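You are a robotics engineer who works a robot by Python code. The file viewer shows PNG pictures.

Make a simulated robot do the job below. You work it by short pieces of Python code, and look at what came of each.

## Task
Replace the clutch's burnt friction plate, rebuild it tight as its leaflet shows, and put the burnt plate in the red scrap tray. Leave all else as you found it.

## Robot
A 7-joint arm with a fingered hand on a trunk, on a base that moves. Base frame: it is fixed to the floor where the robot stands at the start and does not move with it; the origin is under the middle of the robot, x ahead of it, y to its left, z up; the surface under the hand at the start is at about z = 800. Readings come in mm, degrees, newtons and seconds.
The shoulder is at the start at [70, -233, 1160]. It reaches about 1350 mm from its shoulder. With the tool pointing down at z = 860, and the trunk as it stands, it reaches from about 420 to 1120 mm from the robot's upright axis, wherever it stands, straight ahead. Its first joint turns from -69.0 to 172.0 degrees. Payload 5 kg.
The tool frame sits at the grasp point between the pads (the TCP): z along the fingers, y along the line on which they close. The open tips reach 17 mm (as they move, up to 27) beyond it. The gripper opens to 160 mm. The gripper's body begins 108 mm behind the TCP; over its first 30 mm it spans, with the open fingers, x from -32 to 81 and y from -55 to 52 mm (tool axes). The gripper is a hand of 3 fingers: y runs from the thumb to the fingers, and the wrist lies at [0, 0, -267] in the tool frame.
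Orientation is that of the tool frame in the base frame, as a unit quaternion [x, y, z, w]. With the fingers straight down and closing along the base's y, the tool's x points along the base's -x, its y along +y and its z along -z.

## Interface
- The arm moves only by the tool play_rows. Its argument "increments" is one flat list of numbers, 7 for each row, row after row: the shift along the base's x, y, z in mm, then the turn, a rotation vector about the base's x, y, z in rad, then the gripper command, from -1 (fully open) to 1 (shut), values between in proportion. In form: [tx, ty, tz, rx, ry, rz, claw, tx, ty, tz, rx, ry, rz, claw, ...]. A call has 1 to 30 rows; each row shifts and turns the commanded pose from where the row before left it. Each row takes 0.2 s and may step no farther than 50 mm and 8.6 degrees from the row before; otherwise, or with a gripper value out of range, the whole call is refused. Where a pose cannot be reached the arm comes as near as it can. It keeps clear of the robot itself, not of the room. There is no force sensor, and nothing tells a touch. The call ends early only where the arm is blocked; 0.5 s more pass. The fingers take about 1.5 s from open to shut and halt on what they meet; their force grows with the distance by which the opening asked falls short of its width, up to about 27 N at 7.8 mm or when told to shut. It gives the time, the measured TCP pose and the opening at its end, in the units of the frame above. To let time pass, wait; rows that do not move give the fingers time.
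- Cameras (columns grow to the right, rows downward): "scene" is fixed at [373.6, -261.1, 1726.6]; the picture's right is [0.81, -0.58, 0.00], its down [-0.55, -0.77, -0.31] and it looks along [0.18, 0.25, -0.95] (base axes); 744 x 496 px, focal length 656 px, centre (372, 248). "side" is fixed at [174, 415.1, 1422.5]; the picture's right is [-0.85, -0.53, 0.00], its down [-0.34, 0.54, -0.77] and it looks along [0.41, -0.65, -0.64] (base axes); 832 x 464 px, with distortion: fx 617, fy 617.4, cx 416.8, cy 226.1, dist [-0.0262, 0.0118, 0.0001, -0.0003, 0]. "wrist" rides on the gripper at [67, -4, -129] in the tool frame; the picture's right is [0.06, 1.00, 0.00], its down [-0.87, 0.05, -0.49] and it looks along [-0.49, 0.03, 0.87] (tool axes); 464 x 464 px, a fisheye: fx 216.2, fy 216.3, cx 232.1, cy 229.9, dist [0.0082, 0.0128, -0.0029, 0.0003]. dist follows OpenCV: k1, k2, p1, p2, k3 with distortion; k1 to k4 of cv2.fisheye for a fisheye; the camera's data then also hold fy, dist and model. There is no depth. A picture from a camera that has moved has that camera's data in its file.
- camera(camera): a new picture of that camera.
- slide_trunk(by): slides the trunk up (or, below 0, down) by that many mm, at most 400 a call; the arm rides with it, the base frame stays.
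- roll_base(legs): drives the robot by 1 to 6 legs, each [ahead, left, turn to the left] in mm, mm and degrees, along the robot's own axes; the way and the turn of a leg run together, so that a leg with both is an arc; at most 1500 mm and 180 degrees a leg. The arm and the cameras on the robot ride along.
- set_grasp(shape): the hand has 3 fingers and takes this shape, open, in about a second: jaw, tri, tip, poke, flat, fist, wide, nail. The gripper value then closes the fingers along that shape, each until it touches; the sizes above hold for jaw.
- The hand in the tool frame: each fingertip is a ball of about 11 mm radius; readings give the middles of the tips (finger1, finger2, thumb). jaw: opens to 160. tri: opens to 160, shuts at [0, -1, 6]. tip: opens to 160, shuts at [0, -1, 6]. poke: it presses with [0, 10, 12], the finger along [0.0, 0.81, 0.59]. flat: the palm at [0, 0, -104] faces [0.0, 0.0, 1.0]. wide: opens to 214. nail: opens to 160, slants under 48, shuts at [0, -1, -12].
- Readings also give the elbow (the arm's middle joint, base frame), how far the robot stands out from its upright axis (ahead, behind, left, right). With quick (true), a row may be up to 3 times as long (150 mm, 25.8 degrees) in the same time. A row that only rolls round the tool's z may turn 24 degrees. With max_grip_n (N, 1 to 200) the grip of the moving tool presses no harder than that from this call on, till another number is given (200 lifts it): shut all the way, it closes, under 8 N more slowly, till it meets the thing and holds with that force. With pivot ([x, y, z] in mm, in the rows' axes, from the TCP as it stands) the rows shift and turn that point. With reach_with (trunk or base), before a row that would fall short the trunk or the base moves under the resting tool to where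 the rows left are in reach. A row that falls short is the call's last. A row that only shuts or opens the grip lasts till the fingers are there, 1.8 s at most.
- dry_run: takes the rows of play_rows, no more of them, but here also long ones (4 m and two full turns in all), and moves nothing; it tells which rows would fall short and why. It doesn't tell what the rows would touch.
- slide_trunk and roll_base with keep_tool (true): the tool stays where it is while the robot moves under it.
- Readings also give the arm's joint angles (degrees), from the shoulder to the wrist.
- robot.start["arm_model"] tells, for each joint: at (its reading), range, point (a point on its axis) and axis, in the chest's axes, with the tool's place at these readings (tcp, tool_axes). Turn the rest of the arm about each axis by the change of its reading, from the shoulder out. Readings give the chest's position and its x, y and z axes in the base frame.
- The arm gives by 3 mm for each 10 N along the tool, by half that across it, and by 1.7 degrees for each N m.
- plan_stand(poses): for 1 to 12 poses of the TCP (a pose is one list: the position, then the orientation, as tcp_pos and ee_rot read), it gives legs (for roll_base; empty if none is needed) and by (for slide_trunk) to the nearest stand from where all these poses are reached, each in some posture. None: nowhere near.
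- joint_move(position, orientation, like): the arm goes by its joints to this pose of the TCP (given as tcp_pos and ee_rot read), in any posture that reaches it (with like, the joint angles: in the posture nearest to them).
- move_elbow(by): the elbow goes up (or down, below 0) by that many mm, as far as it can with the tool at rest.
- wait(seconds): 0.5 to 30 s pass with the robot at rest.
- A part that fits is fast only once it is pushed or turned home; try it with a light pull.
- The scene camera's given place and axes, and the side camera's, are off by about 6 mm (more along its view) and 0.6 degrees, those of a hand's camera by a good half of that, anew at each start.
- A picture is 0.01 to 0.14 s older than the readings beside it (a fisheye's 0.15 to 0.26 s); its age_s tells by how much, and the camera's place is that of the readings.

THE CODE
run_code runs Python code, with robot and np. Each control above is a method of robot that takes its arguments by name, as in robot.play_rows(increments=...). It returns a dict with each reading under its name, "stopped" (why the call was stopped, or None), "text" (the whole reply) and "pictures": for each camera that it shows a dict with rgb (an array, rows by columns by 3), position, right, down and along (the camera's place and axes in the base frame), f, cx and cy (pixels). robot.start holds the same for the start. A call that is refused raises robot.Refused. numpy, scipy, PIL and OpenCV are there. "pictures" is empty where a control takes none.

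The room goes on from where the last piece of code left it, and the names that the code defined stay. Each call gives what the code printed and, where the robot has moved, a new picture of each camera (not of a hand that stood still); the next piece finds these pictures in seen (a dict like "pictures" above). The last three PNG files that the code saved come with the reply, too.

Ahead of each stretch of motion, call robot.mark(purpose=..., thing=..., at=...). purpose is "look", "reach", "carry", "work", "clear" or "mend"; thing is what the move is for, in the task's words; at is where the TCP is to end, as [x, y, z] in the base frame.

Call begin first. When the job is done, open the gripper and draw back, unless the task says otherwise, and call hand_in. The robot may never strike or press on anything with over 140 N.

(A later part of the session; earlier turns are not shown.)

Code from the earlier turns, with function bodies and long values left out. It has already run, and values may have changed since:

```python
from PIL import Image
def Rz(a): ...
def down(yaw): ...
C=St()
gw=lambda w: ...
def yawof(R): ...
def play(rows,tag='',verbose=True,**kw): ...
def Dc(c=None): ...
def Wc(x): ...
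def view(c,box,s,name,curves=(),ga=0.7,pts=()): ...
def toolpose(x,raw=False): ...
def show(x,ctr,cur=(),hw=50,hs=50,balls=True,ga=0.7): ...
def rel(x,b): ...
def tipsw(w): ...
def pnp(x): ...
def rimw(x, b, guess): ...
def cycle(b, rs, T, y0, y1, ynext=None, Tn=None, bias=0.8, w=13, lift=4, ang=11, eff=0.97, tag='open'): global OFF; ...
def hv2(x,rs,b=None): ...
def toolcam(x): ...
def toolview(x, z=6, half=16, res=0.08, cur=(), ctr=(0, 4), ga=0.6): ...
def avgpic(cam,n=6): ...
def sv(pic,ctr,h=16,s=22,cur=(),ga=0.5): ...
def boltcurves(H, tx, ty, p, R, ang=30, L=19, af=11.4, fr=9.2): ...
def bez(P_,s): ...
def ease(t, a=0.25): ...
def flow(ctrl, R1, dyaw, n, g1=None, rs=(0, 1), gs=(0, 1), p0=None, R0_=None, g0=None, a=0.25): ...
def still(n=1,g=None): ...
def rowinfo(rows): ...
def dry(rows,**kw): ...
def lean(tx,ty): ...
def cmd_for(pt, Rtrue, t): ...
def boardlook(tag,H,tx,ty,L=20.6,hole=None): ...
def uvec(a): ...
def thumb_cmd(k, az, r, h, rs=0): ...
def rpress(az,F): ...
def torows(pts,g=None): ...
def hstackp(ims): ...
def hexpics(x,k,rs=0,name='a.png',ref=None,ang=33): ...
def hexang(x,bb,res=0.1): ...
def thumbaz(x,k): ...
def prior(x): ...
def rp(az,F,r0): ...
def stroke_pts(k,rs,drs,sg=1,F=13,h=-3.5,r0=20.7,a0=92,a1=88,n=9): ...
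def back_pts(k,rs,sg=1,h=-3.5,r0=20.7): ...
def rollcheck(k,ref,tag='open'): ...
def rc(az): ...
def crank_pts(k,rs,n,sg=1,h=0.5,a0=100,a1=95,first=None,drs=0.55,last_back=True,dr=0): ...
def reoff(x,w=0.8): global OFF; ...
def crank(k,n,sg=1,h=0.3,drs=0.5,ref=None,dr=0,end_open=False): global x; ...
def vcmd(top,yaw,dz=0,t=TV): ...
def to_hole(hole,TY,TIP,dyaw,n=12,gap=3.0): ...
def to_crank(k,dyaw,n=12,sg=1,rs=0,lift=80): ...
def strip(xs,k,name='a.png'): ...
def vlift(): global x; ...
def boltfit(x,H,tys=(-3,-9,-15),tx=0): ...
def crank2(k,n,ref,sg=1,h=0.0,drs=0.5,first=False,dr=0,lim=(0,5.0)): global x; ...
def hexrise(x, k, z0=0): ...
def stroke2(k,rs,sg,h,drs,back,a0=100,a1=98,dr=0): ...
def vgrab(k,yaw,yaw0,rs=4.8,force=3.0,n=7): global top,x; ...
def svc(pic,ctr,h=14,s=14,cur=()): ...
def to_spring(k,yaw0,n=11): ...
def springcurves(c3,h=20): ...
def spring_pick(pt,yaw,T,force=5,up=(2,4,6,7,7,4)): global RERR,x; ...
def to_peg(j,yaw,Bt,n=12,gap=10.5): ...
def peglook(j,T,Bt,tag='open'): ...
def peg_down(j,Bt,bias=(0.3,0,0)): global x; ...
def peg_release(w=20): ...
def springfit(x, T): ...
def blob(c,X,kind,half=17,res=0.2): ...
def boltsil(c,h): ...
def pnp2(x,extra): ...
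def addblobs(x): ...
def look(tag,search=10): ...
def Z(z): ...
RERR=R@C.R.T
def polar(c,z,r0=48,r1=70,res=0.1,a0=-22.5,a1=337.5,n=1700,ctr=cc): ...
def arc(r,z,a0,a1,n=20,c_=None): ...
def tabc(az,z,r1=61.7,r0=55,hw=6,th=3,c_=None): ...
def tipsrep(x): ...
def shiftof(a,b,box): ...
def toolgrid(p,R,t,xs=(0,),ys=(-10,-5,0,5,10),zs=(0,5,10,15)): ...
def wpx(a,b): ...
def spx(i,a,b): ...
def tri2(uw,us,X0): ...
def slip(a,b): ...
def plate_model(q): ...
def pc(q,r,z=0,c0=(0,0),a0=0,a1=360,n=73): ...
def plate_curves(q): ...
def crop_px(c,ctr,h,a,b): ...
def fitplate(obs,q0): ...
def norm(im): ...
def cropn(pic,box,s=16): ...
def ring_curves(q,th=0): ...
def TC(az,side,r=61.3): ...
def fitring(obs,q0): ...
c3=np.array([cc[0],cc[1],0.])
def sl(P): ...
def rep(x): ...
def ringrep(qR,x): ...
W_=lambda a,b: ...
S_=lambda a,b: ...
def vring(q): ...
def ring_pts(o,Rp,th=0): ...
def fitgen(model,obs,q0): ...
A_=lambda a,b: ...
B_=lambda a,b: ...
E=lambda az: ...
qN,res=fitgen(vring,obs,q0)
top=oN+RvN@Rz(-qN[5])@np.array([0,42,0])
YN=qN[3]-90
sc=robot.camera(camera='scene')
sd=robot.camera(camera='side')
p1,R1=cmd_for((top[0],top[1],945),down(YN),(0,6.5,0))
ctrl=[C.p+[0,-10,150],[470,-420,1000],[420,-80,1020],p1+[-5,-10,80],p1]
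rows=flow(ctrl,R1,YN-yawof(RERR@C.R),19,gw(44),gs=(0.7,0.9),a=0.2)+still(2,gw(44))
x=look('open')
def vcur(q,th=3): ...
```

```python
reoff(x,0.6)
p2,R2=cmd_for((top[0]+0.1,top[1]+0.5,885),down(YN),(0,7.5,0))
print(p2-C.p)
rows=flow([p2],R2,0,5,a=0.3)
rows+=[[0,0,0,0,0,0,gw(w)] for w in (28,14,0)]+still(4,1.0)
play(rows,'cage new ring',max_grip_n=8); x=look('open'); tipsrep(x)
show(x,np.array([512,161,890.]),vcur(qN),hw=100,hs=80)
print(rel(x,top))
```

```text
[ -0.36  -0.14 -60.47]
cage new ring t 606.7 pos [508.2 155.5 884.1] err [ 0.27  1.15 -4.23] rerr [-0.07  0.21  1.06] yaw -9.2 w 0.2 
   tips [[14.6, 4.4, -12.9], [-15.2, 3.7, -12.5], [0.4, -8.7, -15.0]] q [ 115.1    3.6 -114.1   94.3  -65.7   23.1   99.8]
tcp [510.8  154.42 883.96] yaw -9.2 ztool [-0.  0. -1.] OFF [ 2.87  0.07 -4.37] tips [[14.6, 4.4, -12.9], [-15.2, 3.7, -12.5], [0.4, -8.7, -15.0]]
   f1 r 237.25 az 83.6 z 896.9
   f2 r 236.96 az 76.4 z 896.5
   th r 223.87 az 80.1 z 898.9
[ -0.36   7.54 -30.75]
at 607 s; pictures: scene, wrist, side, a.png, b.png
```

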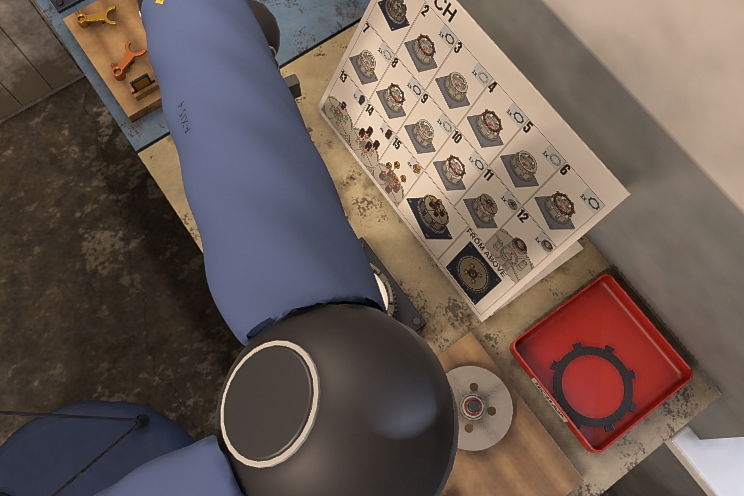

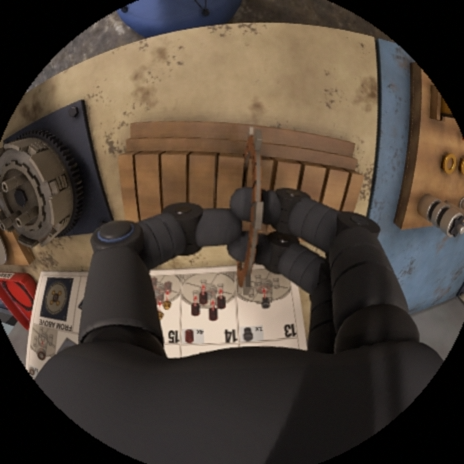

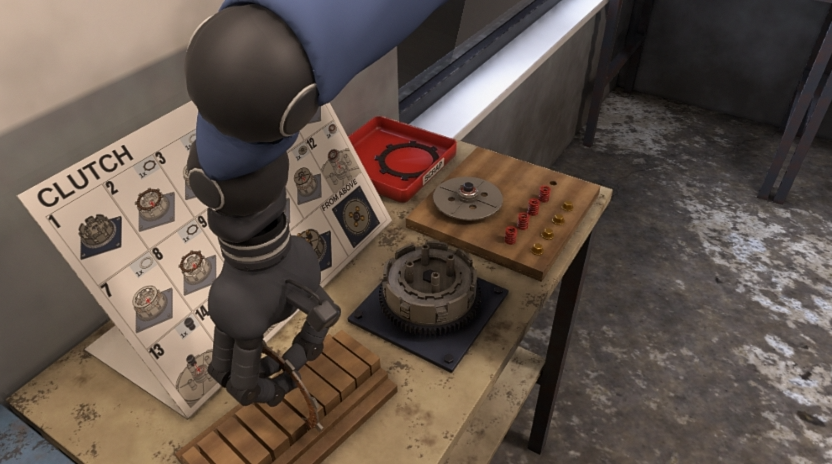

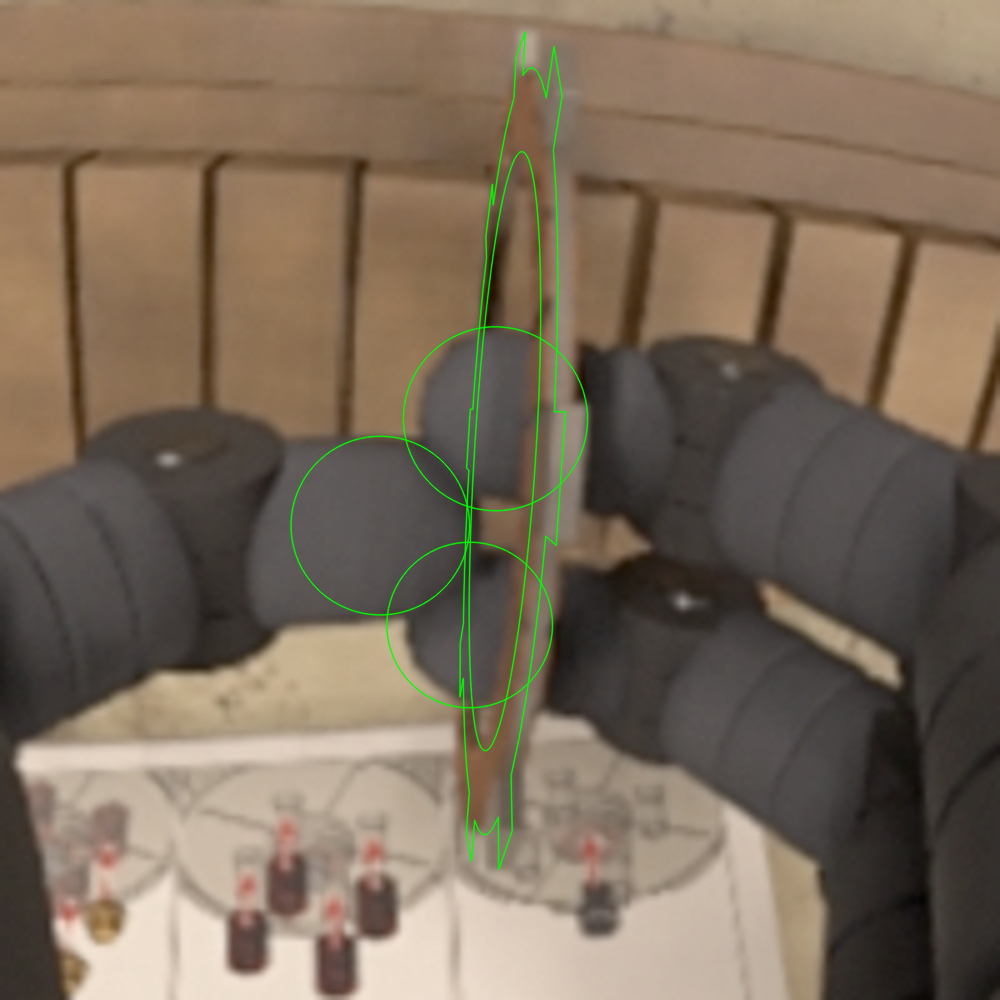

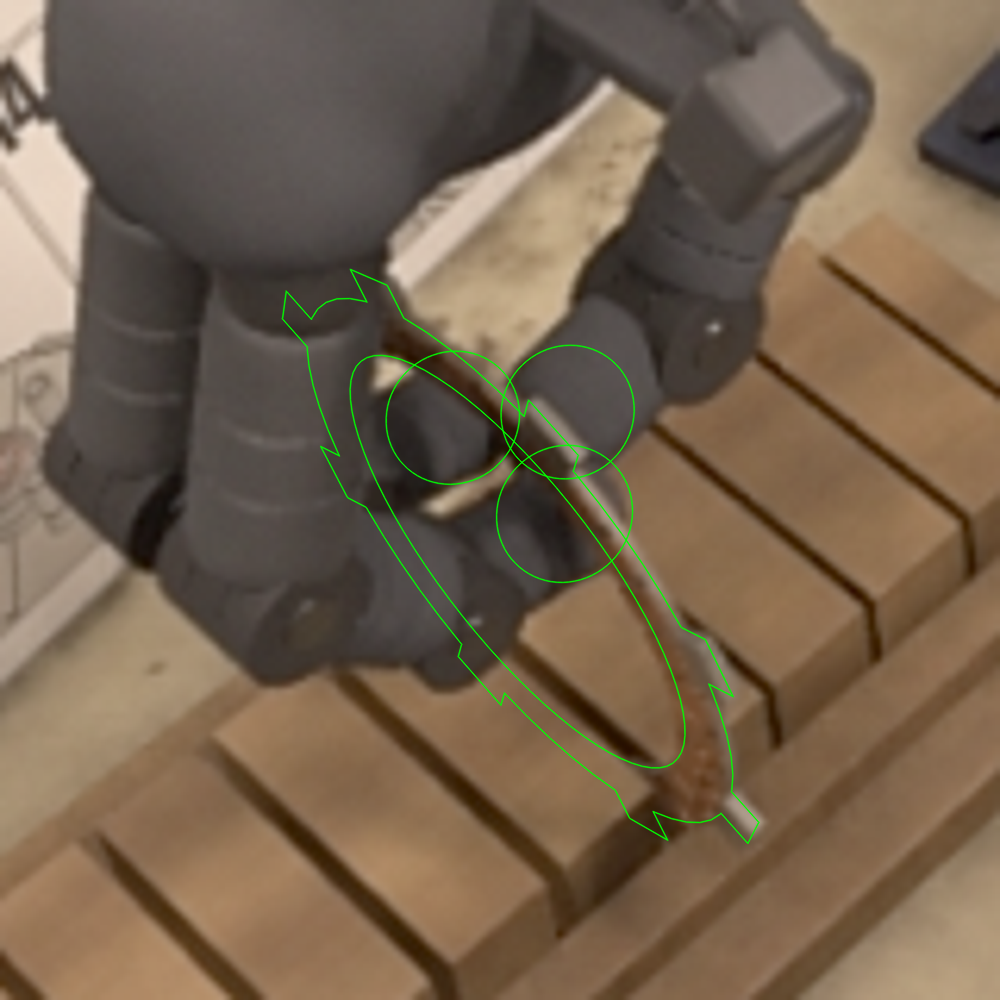

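```python
U=uvec(112.5); Lat=uvec(22.5); print(c3)
def at(s,l,z): return c3*[1,1,0]+s*U+l*Lat+[0,0,z]
robot.mark(purpose='carry',thing='new friction plate',at=list(map(float,at(-62,0,937))))
rows=torows([C.p+[0,0,h] for h in (3,8,15,24,35,48,62)],1.0)
play(rows+still(2),'lift new ring'); x=look('open'); tipsrep(x)
show(x,toolpose(x)[0]-[0,0,15],hw=100,hs=80,balls=False)
```

```text
[470.6 -74.7   0. ]
lift new ring t 608.7 pos [508.9 153.  946.9] err [ 0.97 -1.35 -3.43] rerr [-0.07  0.21  1.06] yaw -9.2 w 0.2 
   tips [[14.6, 4.4, -12.9], [-15.2, 3.7, -12.5], [0.4, -8.7, -15.0]] q [ 119.1    4.2 -112.2   93.6  -68.1   27.5   98.5]
tcp [511.17 153.14 946.91] yaw -9.3 ztool [ 0.  0. -1.] OFF [ 3.24 -1.21 -3.42] tips [[14.6, 4.4, -12.9], [-15.2, 3.7, -12.5], [0.4, -8.7, -15.0]]
   f1 r 236.03 az 83.5 z 959.8
   f2 r 235.80 az 76.2 z 959.4
   th r 222.68 az 80.0 z 961.9
at 609 s; pictures: scene, wrist, side, a.png, b.png
```

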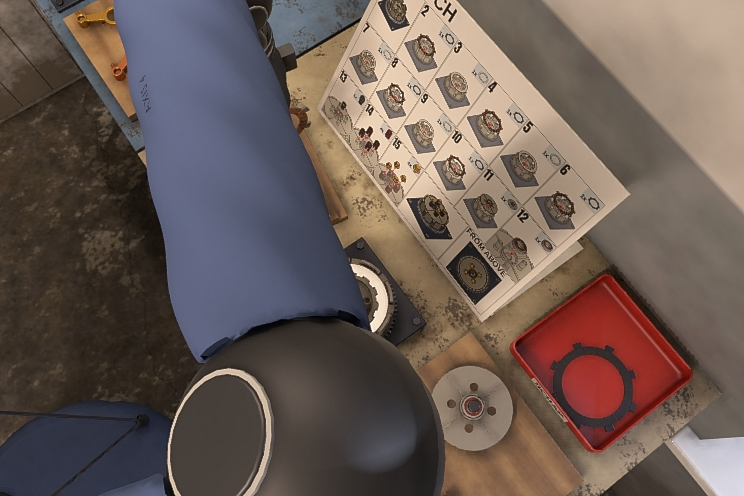

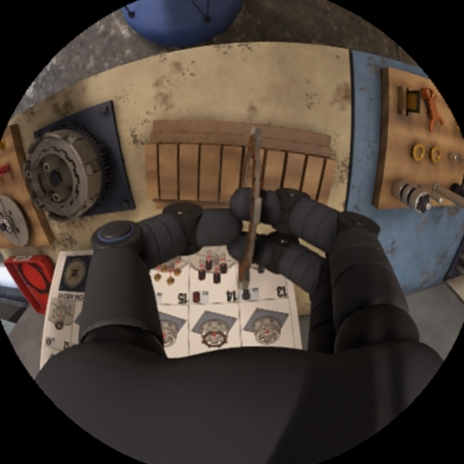

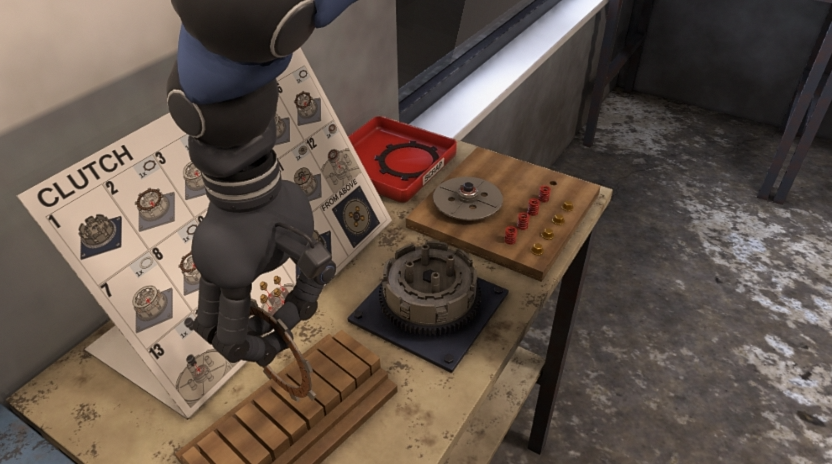

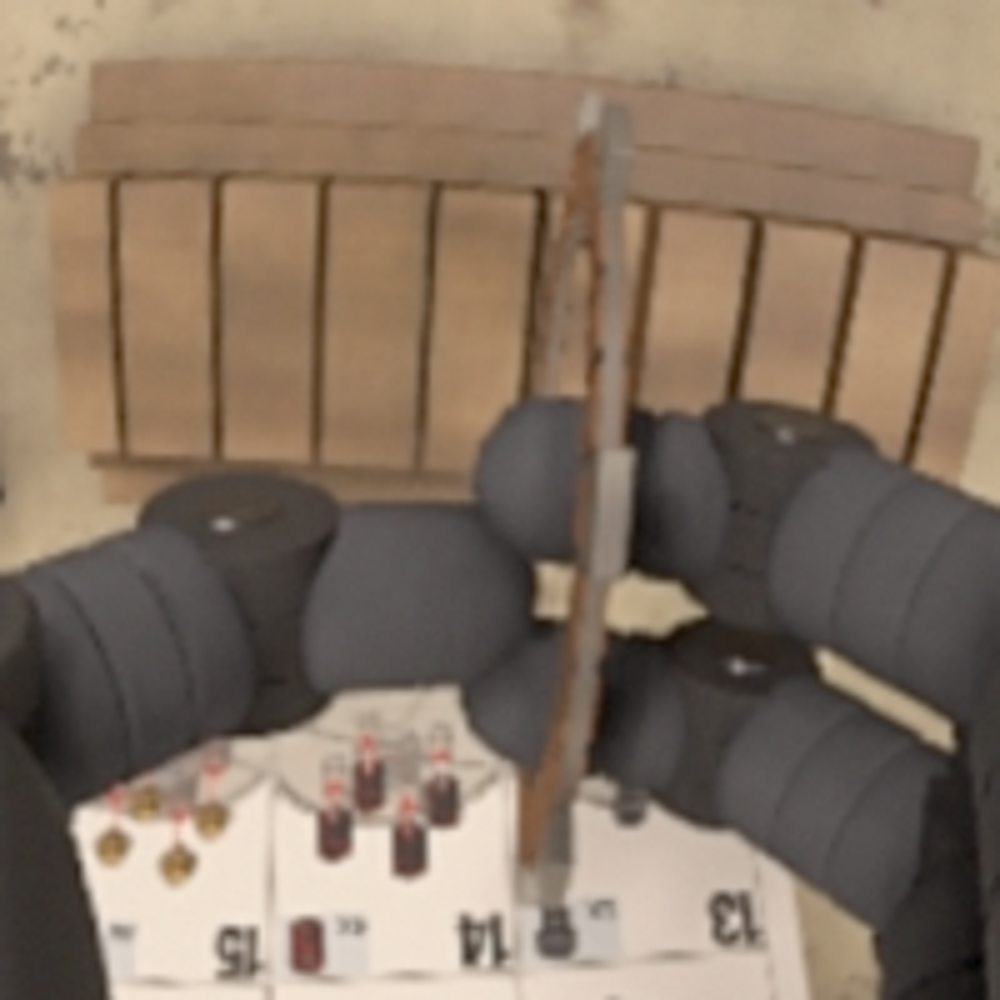

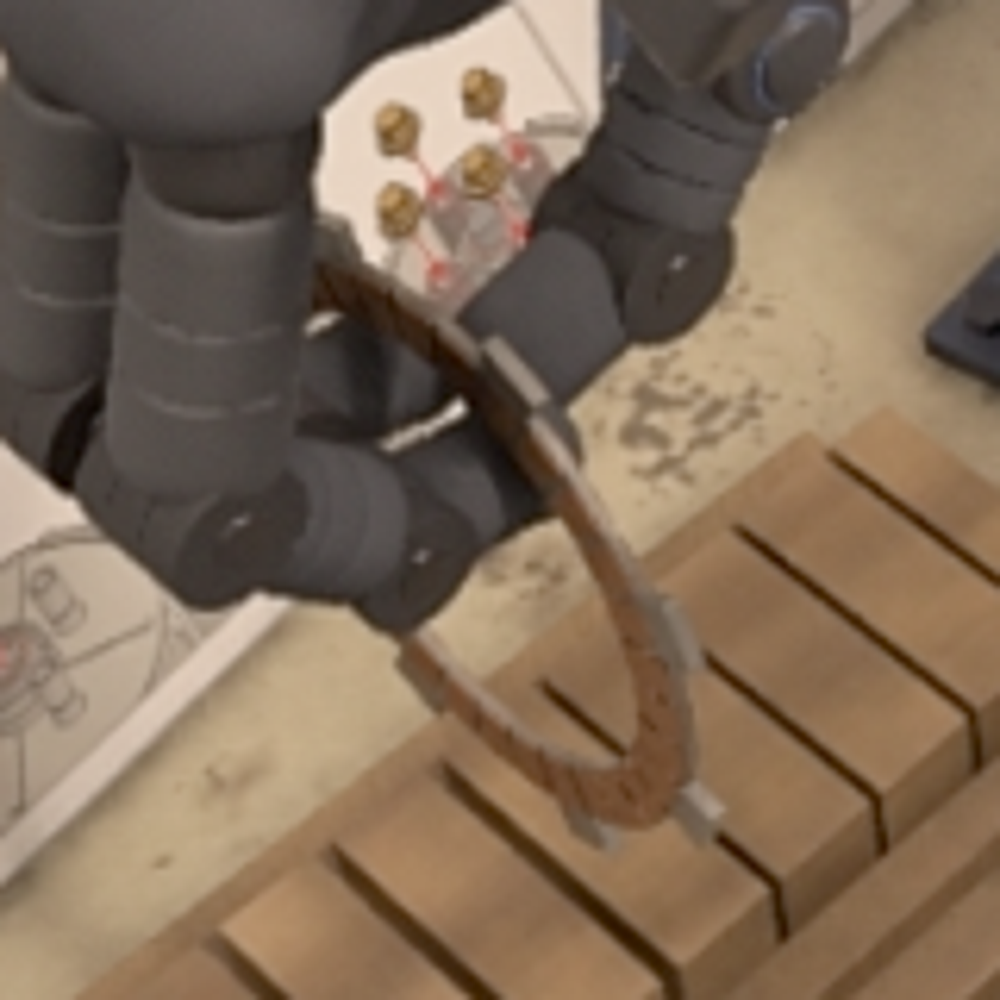

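```python
OFF=np.array([2.1,-0.7,-3.8])
p1,R1=cmd_for(at(-53.5,0,953),down(22.5),(0,9,0))
ctrl=[C.p+[-3,-30,50],[500,-20,1005],p1+[0,-8,62],p1+[0,0,35],p1]
rows=flow(ctrl,R1,22.5-yawof(RERR@C.R),20,rs=(0.05,0.8),a=0.35)+still(3)
rowinfo(rows); P=C.p+OFF+np.cumsum(np.array(rows)[:,:3],0); print([list(sl(p)) for p in P][7:21])
```

```text
23 rows, max step 25.2 mm, 2.5 deg
[[np.float64(104.0), np.float64(79.8), np.float64(989.9)], [np.float64(81.5), np.float64(69.1), np.float64(993.7)], [np.float64(58.9), np.float64(58.4), np.float64(996.6)], [np.float64(36.2), np.float64(47.6), np.float64(998.5)], [np.float64(13.4), np.float64(36.8), np.float64(999.5)], [np.float64(-9.3), np.float64(26.0), np.float64(999.0)], [np.float64(-30.2), np.float64(15.9), np.float64(996.5)], [np.float64(-47.3), np.float64(7.6), np.float64(990.9)], [np.float64(-58.5), np.float64(2.1), np.float64(981.0)], [np.float64(-62.1), np.float64(0.2), np.float64(969.2)], [np.float64(-62.5), np.float64(-0.0), np.float64(960.2)], [np.float64(-62.5), np.float64(-0.0), np.float64(954.8)], [np.float64(-62.5), np.float64(0.0), np.float64(953.0)], [np.float64(-62.5), np.float64(0.0), np.float64(953.0)]]
at 609 s; pictures: none, as the robot has not moved
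```

```python
play(rows,'ring over basket'); x=look('open'); tipsrep(x); print(sl(toolpose(x)[0]))
def slots(z=867,hw=6.9):
    cu=[]
    for k in range(8):
        a=-0.4+45*k
        a0=a+np.degrees(np.arcsin(hw/56)); a1=a+45-np.degrees(np.arcsin(hw/56)); b0=a+np.degrees(np.arcsin(hw/60.5)); b1=a+45-np.degrees(np.arcsin(hw/60.5))
        P=[56*uvec(t) for t in np.linspace(a0,a1,8)]+[60.5*uvec(t) for t in np.linspace(b1,b0,8)]; P.append(P[0])
        cu.append((np.array(P)+c3+[0,0,z],(0,255,255)))
    return cu
qH=np.r_[at(-53.5,0,953-18.5),112.5,0,22.5]
show(x,at(-53.5,0,895),vcur(qH)+slots(),hw=90,hs=70,balls=False)
```

```text
ring over basket t 613.3 pos [ 493.1 -131.3  952. ] err [ 0.68  0.44 -4.8 ] rerr [0.01 0.27 0.67] yaw 22.5 w 0.2 
   tips [[14.6, 4.4, -12.9], [-15.2, 3.7, -12.5], [0.4, -8.7, -15.0]] q [ 127.2   29.2 -123.2  111.3  -66.    24.8   55.9]
tcp [ 494.21 -132.09  952.73] yaw 22.3 ztool [-0.  0. -1.] OFF [ 1.8  -0.35 -4.07] tips [[14.6, 4.4, -12.9], [-15.2, 3.7, -12.5], [0.4, -8.7, -15.0]]
   f1 r 59.47 az -81.8 z 965.6
   f2 r 60.34 az -53.0 z 965.2
   th r 70.78 az -68.0 z 967.7
[-62.1  -0.1 952.7]
at 613 s; pictures: scene, wrist, side, a.png, b.png
```

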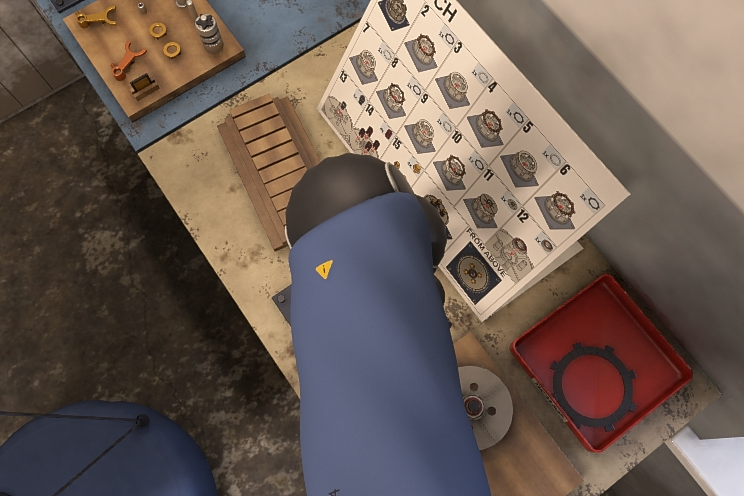

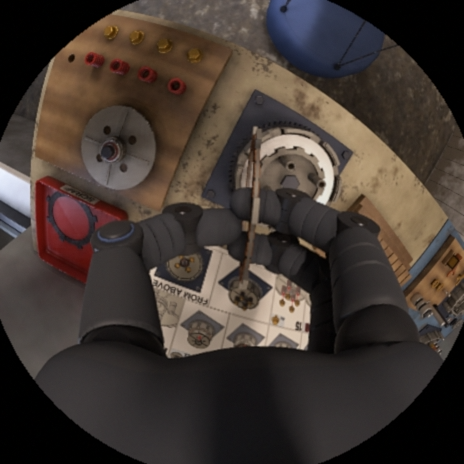

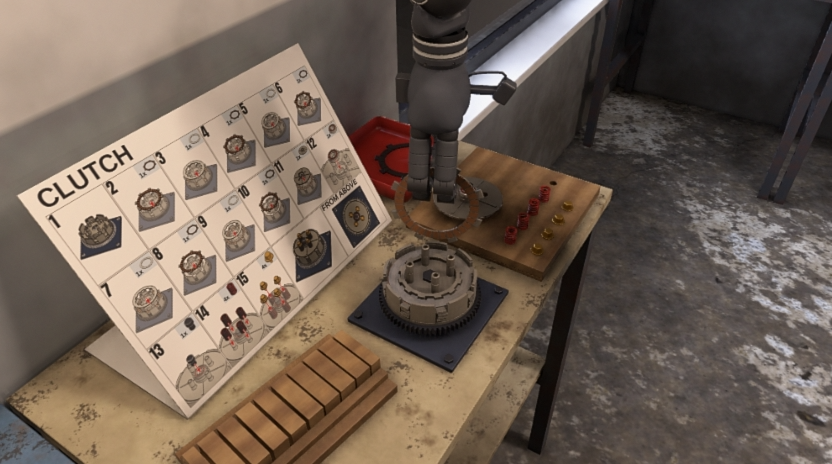

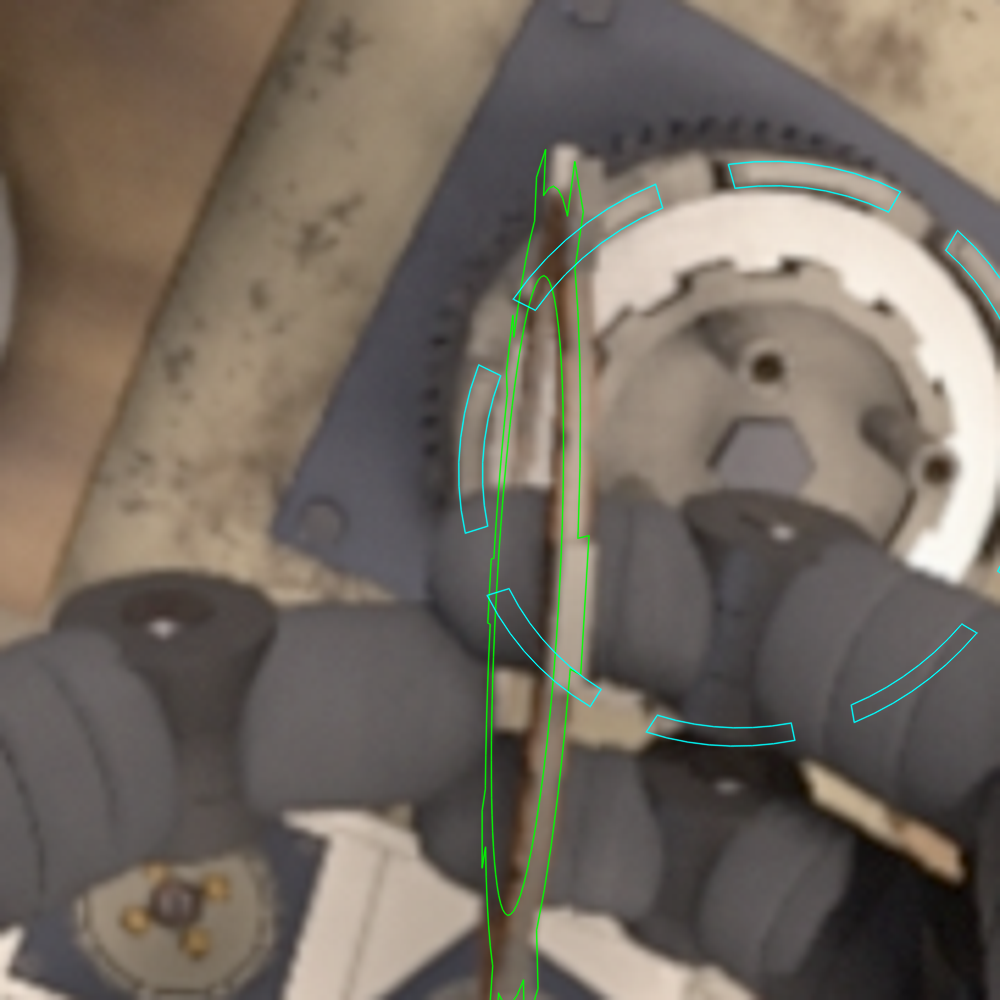

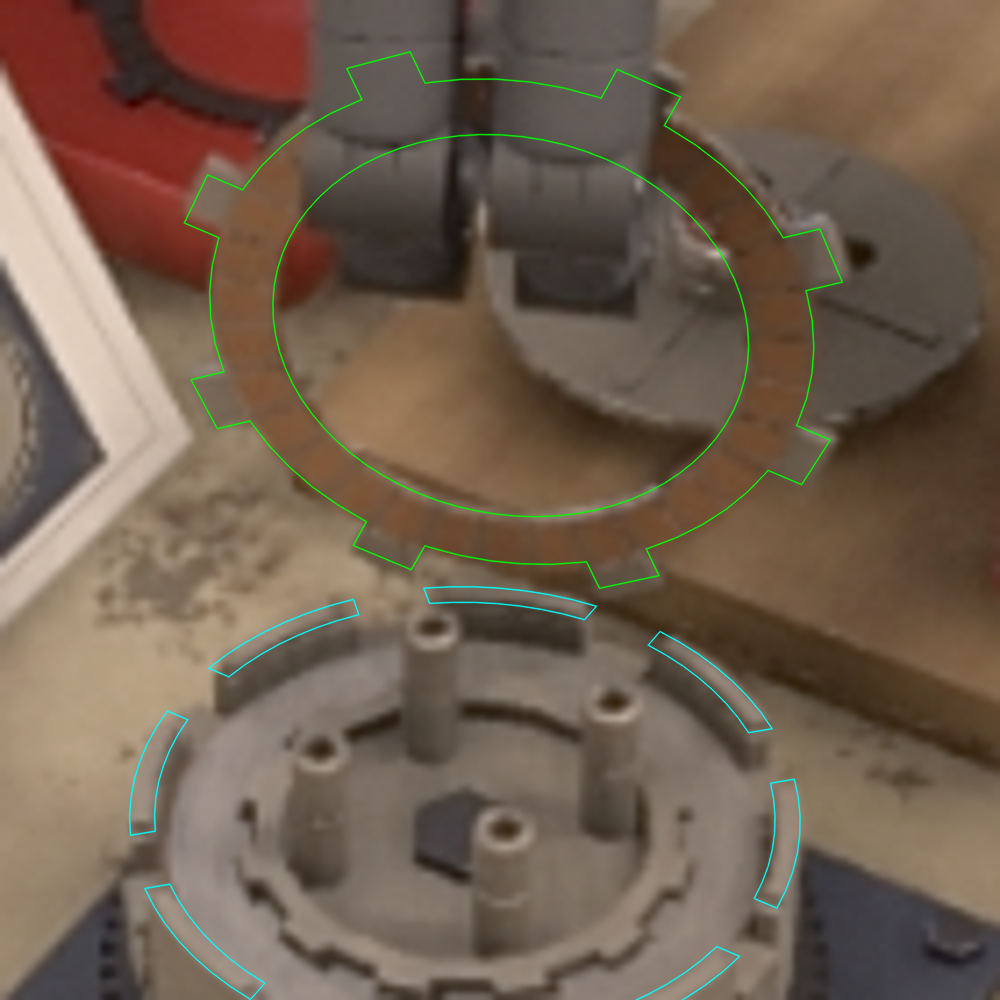

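```python
def look2(tag='open',n=4):
    x=look(tag)
    for cam in ('wrist','side'):
        acc=[robot.camera(camera=cam)['pictures'][cam]['rgb'].astype(float) for i in range(n)]
        x['pics'][cam]=dict(x['pics'][cam]); x['pics'][cam]['rgb']=np.mean(acc,0).round().astype(np.uint8)
    return x
x=look2()
c=Wc(x); d=Dc(x['pics']['side'])
view(c,(215,115,295,215),10,'a.png',[],0.8)
view(c,(215,115,295,215),10,'c.png',vcur(qH),0.8)
view(d,(385,175,495,275),9,'b.png',[],0.7)
```

```text
at 613 s; pictures: a.png, c.png, b.png
```

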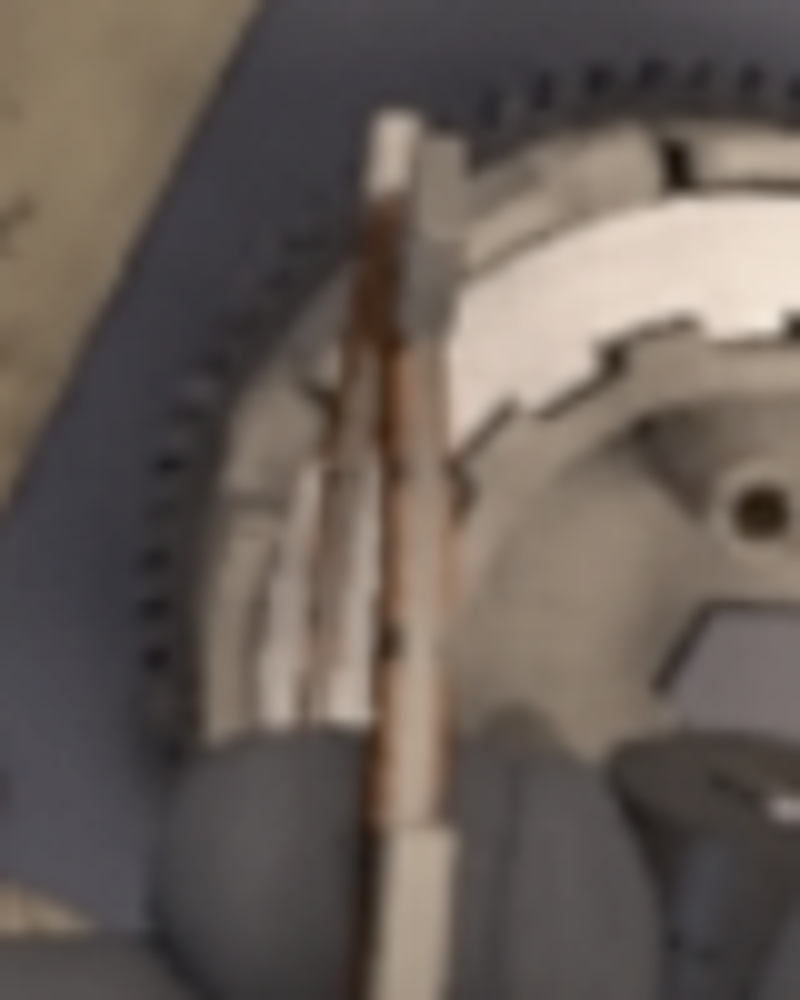

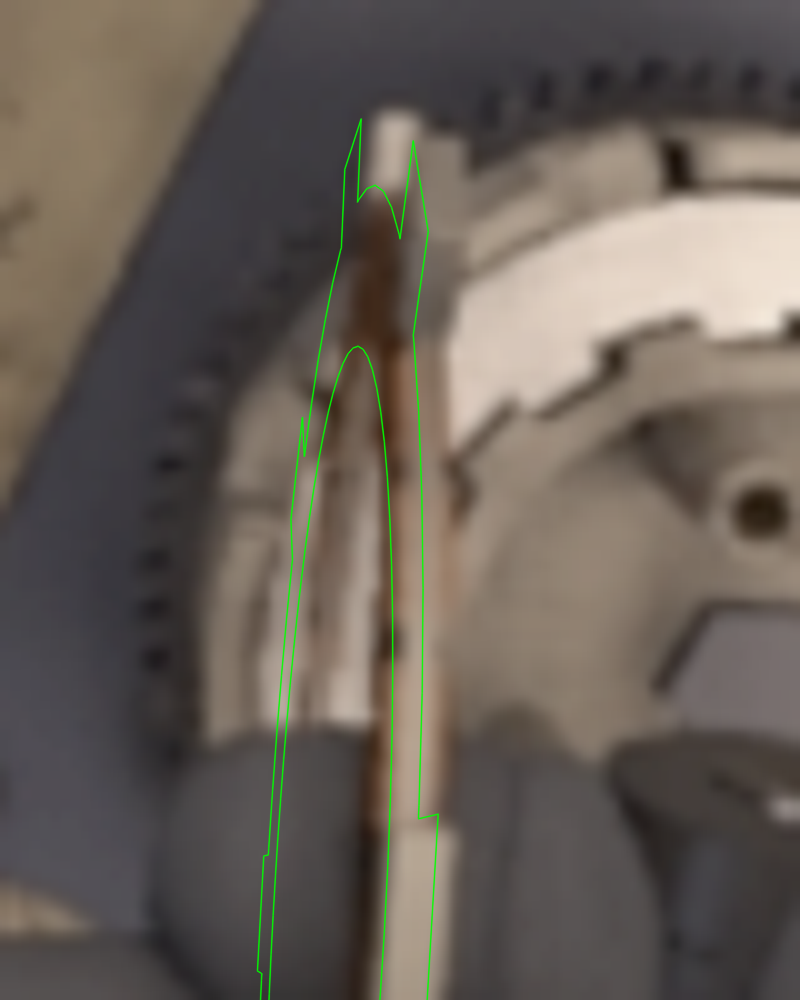

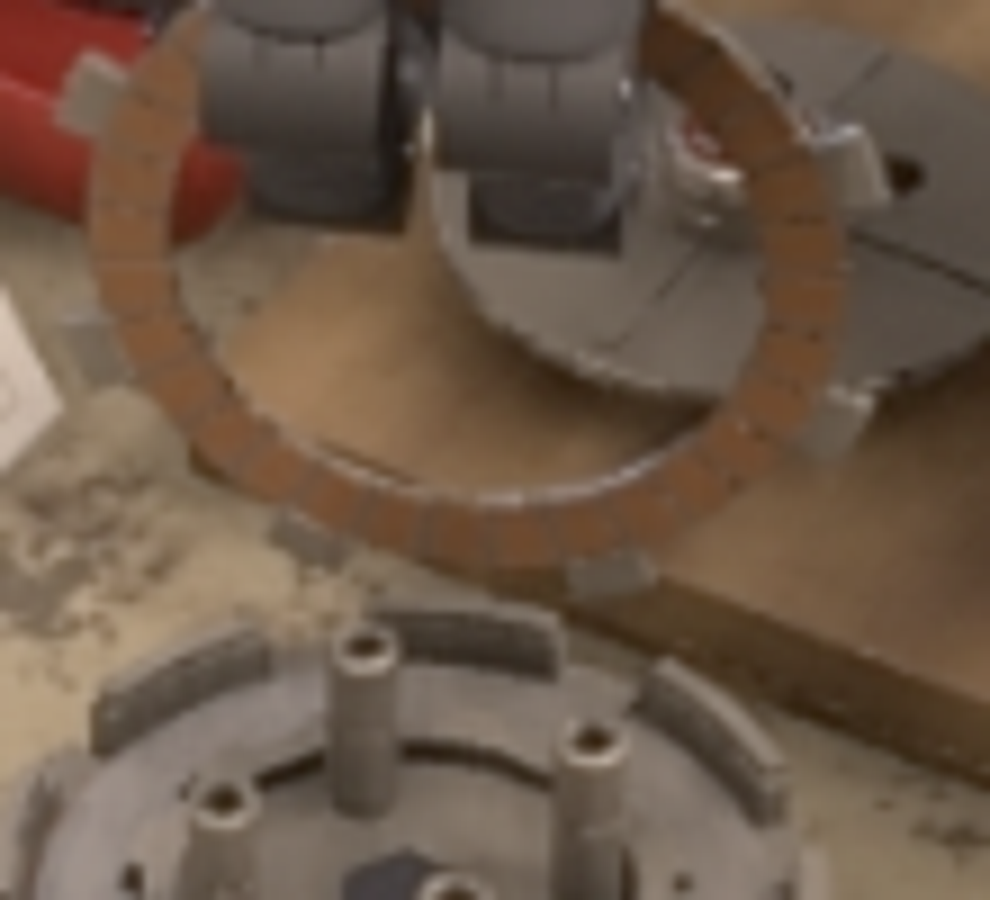

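```python
pw=lambda a,b:np.array([215+(a+.5)/10-.5,115+(b+.5)/10-.5]); ps_=lambda a,b:np.array([385+(a+.5)/9-.5,175+(b+.5)/9-.5])
T_=lambda k,s,z:list(TC(45*k,s)+[0,0,z])
obs=[(c,T_(0,-1,0),pw(444,135)),(c,T_(0,1,0),pw(438,240)),(c,T_(7,1,0),pw(397,110)),(c,T_(1,-1,0),pw(420,828)),
     (c,(43.2,0),pw(337,560)),(c,(43.2,0),pw(320,700)),(c,(54.85,0),pw(423,500)),
     (d,T_(6,-1,1),ps_(570,602)),(d,T_(6,1,1),ps_(658,585)),(d,T_(5,-1,1),ps_(266,540)),(d,T_(7,-1,1),ps_(835,460)),(d,T_(7,1,1),ps_(873,405)),(d,T_(4,-1,1),ps_(60,325)),(d,T_(4,1,1),ps_(92,387)),(d,T_(3,1,1),ps_(55,112)),(d,T_(0,-1,1),ps_(890,200)),
     (d,(54.85,1.5),ps_(90,230)),(d,(54.85,1.5),ps_(846,280)),(d,(43.2,1.5),ps_(168,230)),(d,(43.2,1.5),ps_(764,280)),(d,(54.85,1.5),ps_(480,567)),(d,(43.2,1.5),ps_(490,506))]
qH,res=fitgen(vring,obs,qH); print(qH.round(2),sl(qH[:3]),res.round(1))
def vrep(q,x=None):
    o,Rv=vring(q)
    for nm,P in (('t6in',TC(270,-1)),('t6out',TC(270,1)),('t5in',TC(225,1)),('t5out',TC(225,-1)),('arc',54.85*uvec(247.5)),('topin',43.2*uvec(67.5))):
        W=o+Rv@P; print(nm,sl(W),'' if x is None else rel(x,W).round(1))
vrep(qH,x)
view(c,(215,115,295,215),10,'a.png',vcur(qH),0.8)
view(d,(385,175,495,275),9,'b.png',vcur(qH)+slots(),0.7)
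```

```text
[ 490.33 -123.88  937.9   111.27   -2.59   22.81] [-53.   -0.6 937.9] [-0.7  0.1  0.5 -1.1  0.3  0.5 -0.1  0.3 -0.   0.1  0.1  0.8 -0.3 -0.6 -0.2  0.   0.1 -0.2  0.4 -0.4  0.   0.3 -0.3  0.4 -0.1  0.   0.5 -0.6 -0.2 -0.4 -0.3
 -0.3 -0.2 -0.2 -0. ]
t6in [-49.9 -18.8 879.1] [18.6 11.9 73.7]
t6out [-49.9 -29.8 883.8] [29.7 11.9 69. ]
t5in [-50.7  17.1 878.9] [-17.2  11.3  73.8]
t5out [-51.1  28.2 883.5] [-28.3  10.9  69.3]
arc [-50.5  -0.8 883.1] [ 0.7 11.4 69.7]
topin [-54.9  -0.4 981.1] [  0.3   7.1 -28.3]
at 613 s; pictures: a.png, b.png
```

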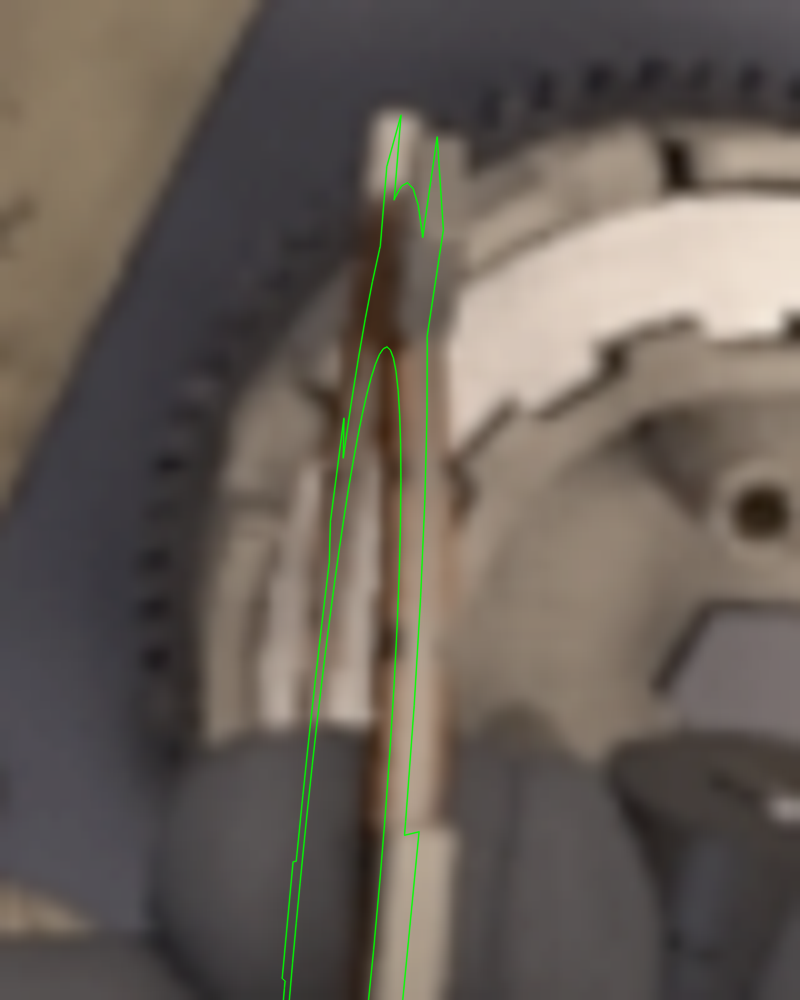

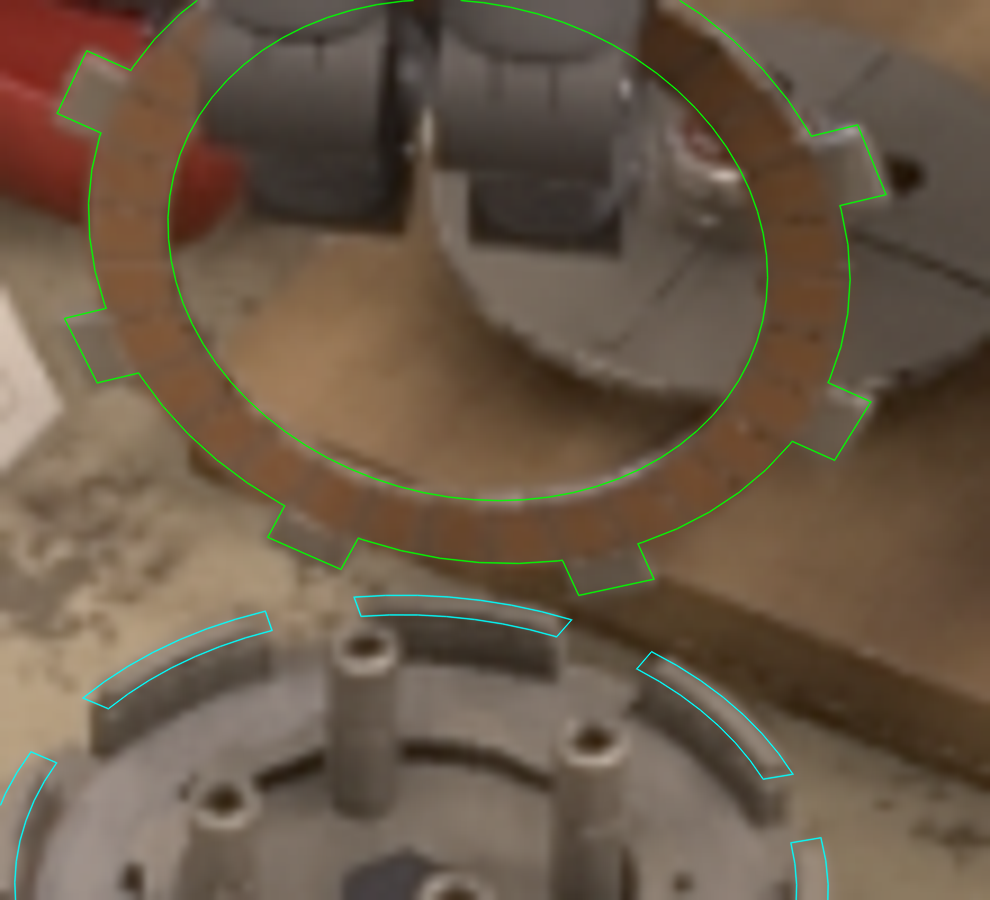

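```python
p0t,R0t=toolpose(x); reoff(x,1.0)
p1=C.p+(-3.0)*U+0.45*Lat+[0,0,-16.5]
rows=flow([C.p+(-3.0)*U+0.45*Lat+[0,0,-5],p1],Rz(1.0)@C.R,1.0,7,rs=(0,0.7),a=0.4)+still(3)
play(rows,'tabs into slots'); x=look2(); print(sl(toolpose(x)[0]),yawof(toolpose(x)[1]))
qH2=qH.copy(); qH2[:3]+=toolpose(x)[0]-p0t; qH2[3]+=1.0
c=Wc(x); d=Dc(x['pics']['side'])
view(c,(215,115,295,215),10,'a.png',vcur(qH2)+slots(),0.8)
view(d,(385,185,495,285),9,'b.png',[],0.7)
view(d,(385,185,495,285),9,'c.png',vcur(qH2)+slots(),0.7); vrep(qH2)
```

```text
tabs into slots t 615.5 pos [ 496.2 -133.3  936.2] err [ 2.22  1.04 -4.1 ] rerr [-0.17 -0.    0.61] yaw 23.4 w 0.2 
   tips [[14.6, 4.4, -12.9], [-15.2, 3.7, -12.5], [0.4, -8.7, -15.0]] q [ 126.4   29.  -124.2  111.6  -64.9   23.3   55.1]
[-64.9   1.  936.5] 23.32546482715657
t6in [-53.2 -17.7 862.8] 
t6out [-53.3 -28.7 867.5] 
t5in [-53.3  18.1 862.6] 
t5out [-53.6  29.3 867.1] 
arc [-53.4   0.3 866.8] 
topin [-57.9   0.8 964.7]
at 616 s; pictures: scene, wrist, side, a.png, b.png, c.png
```

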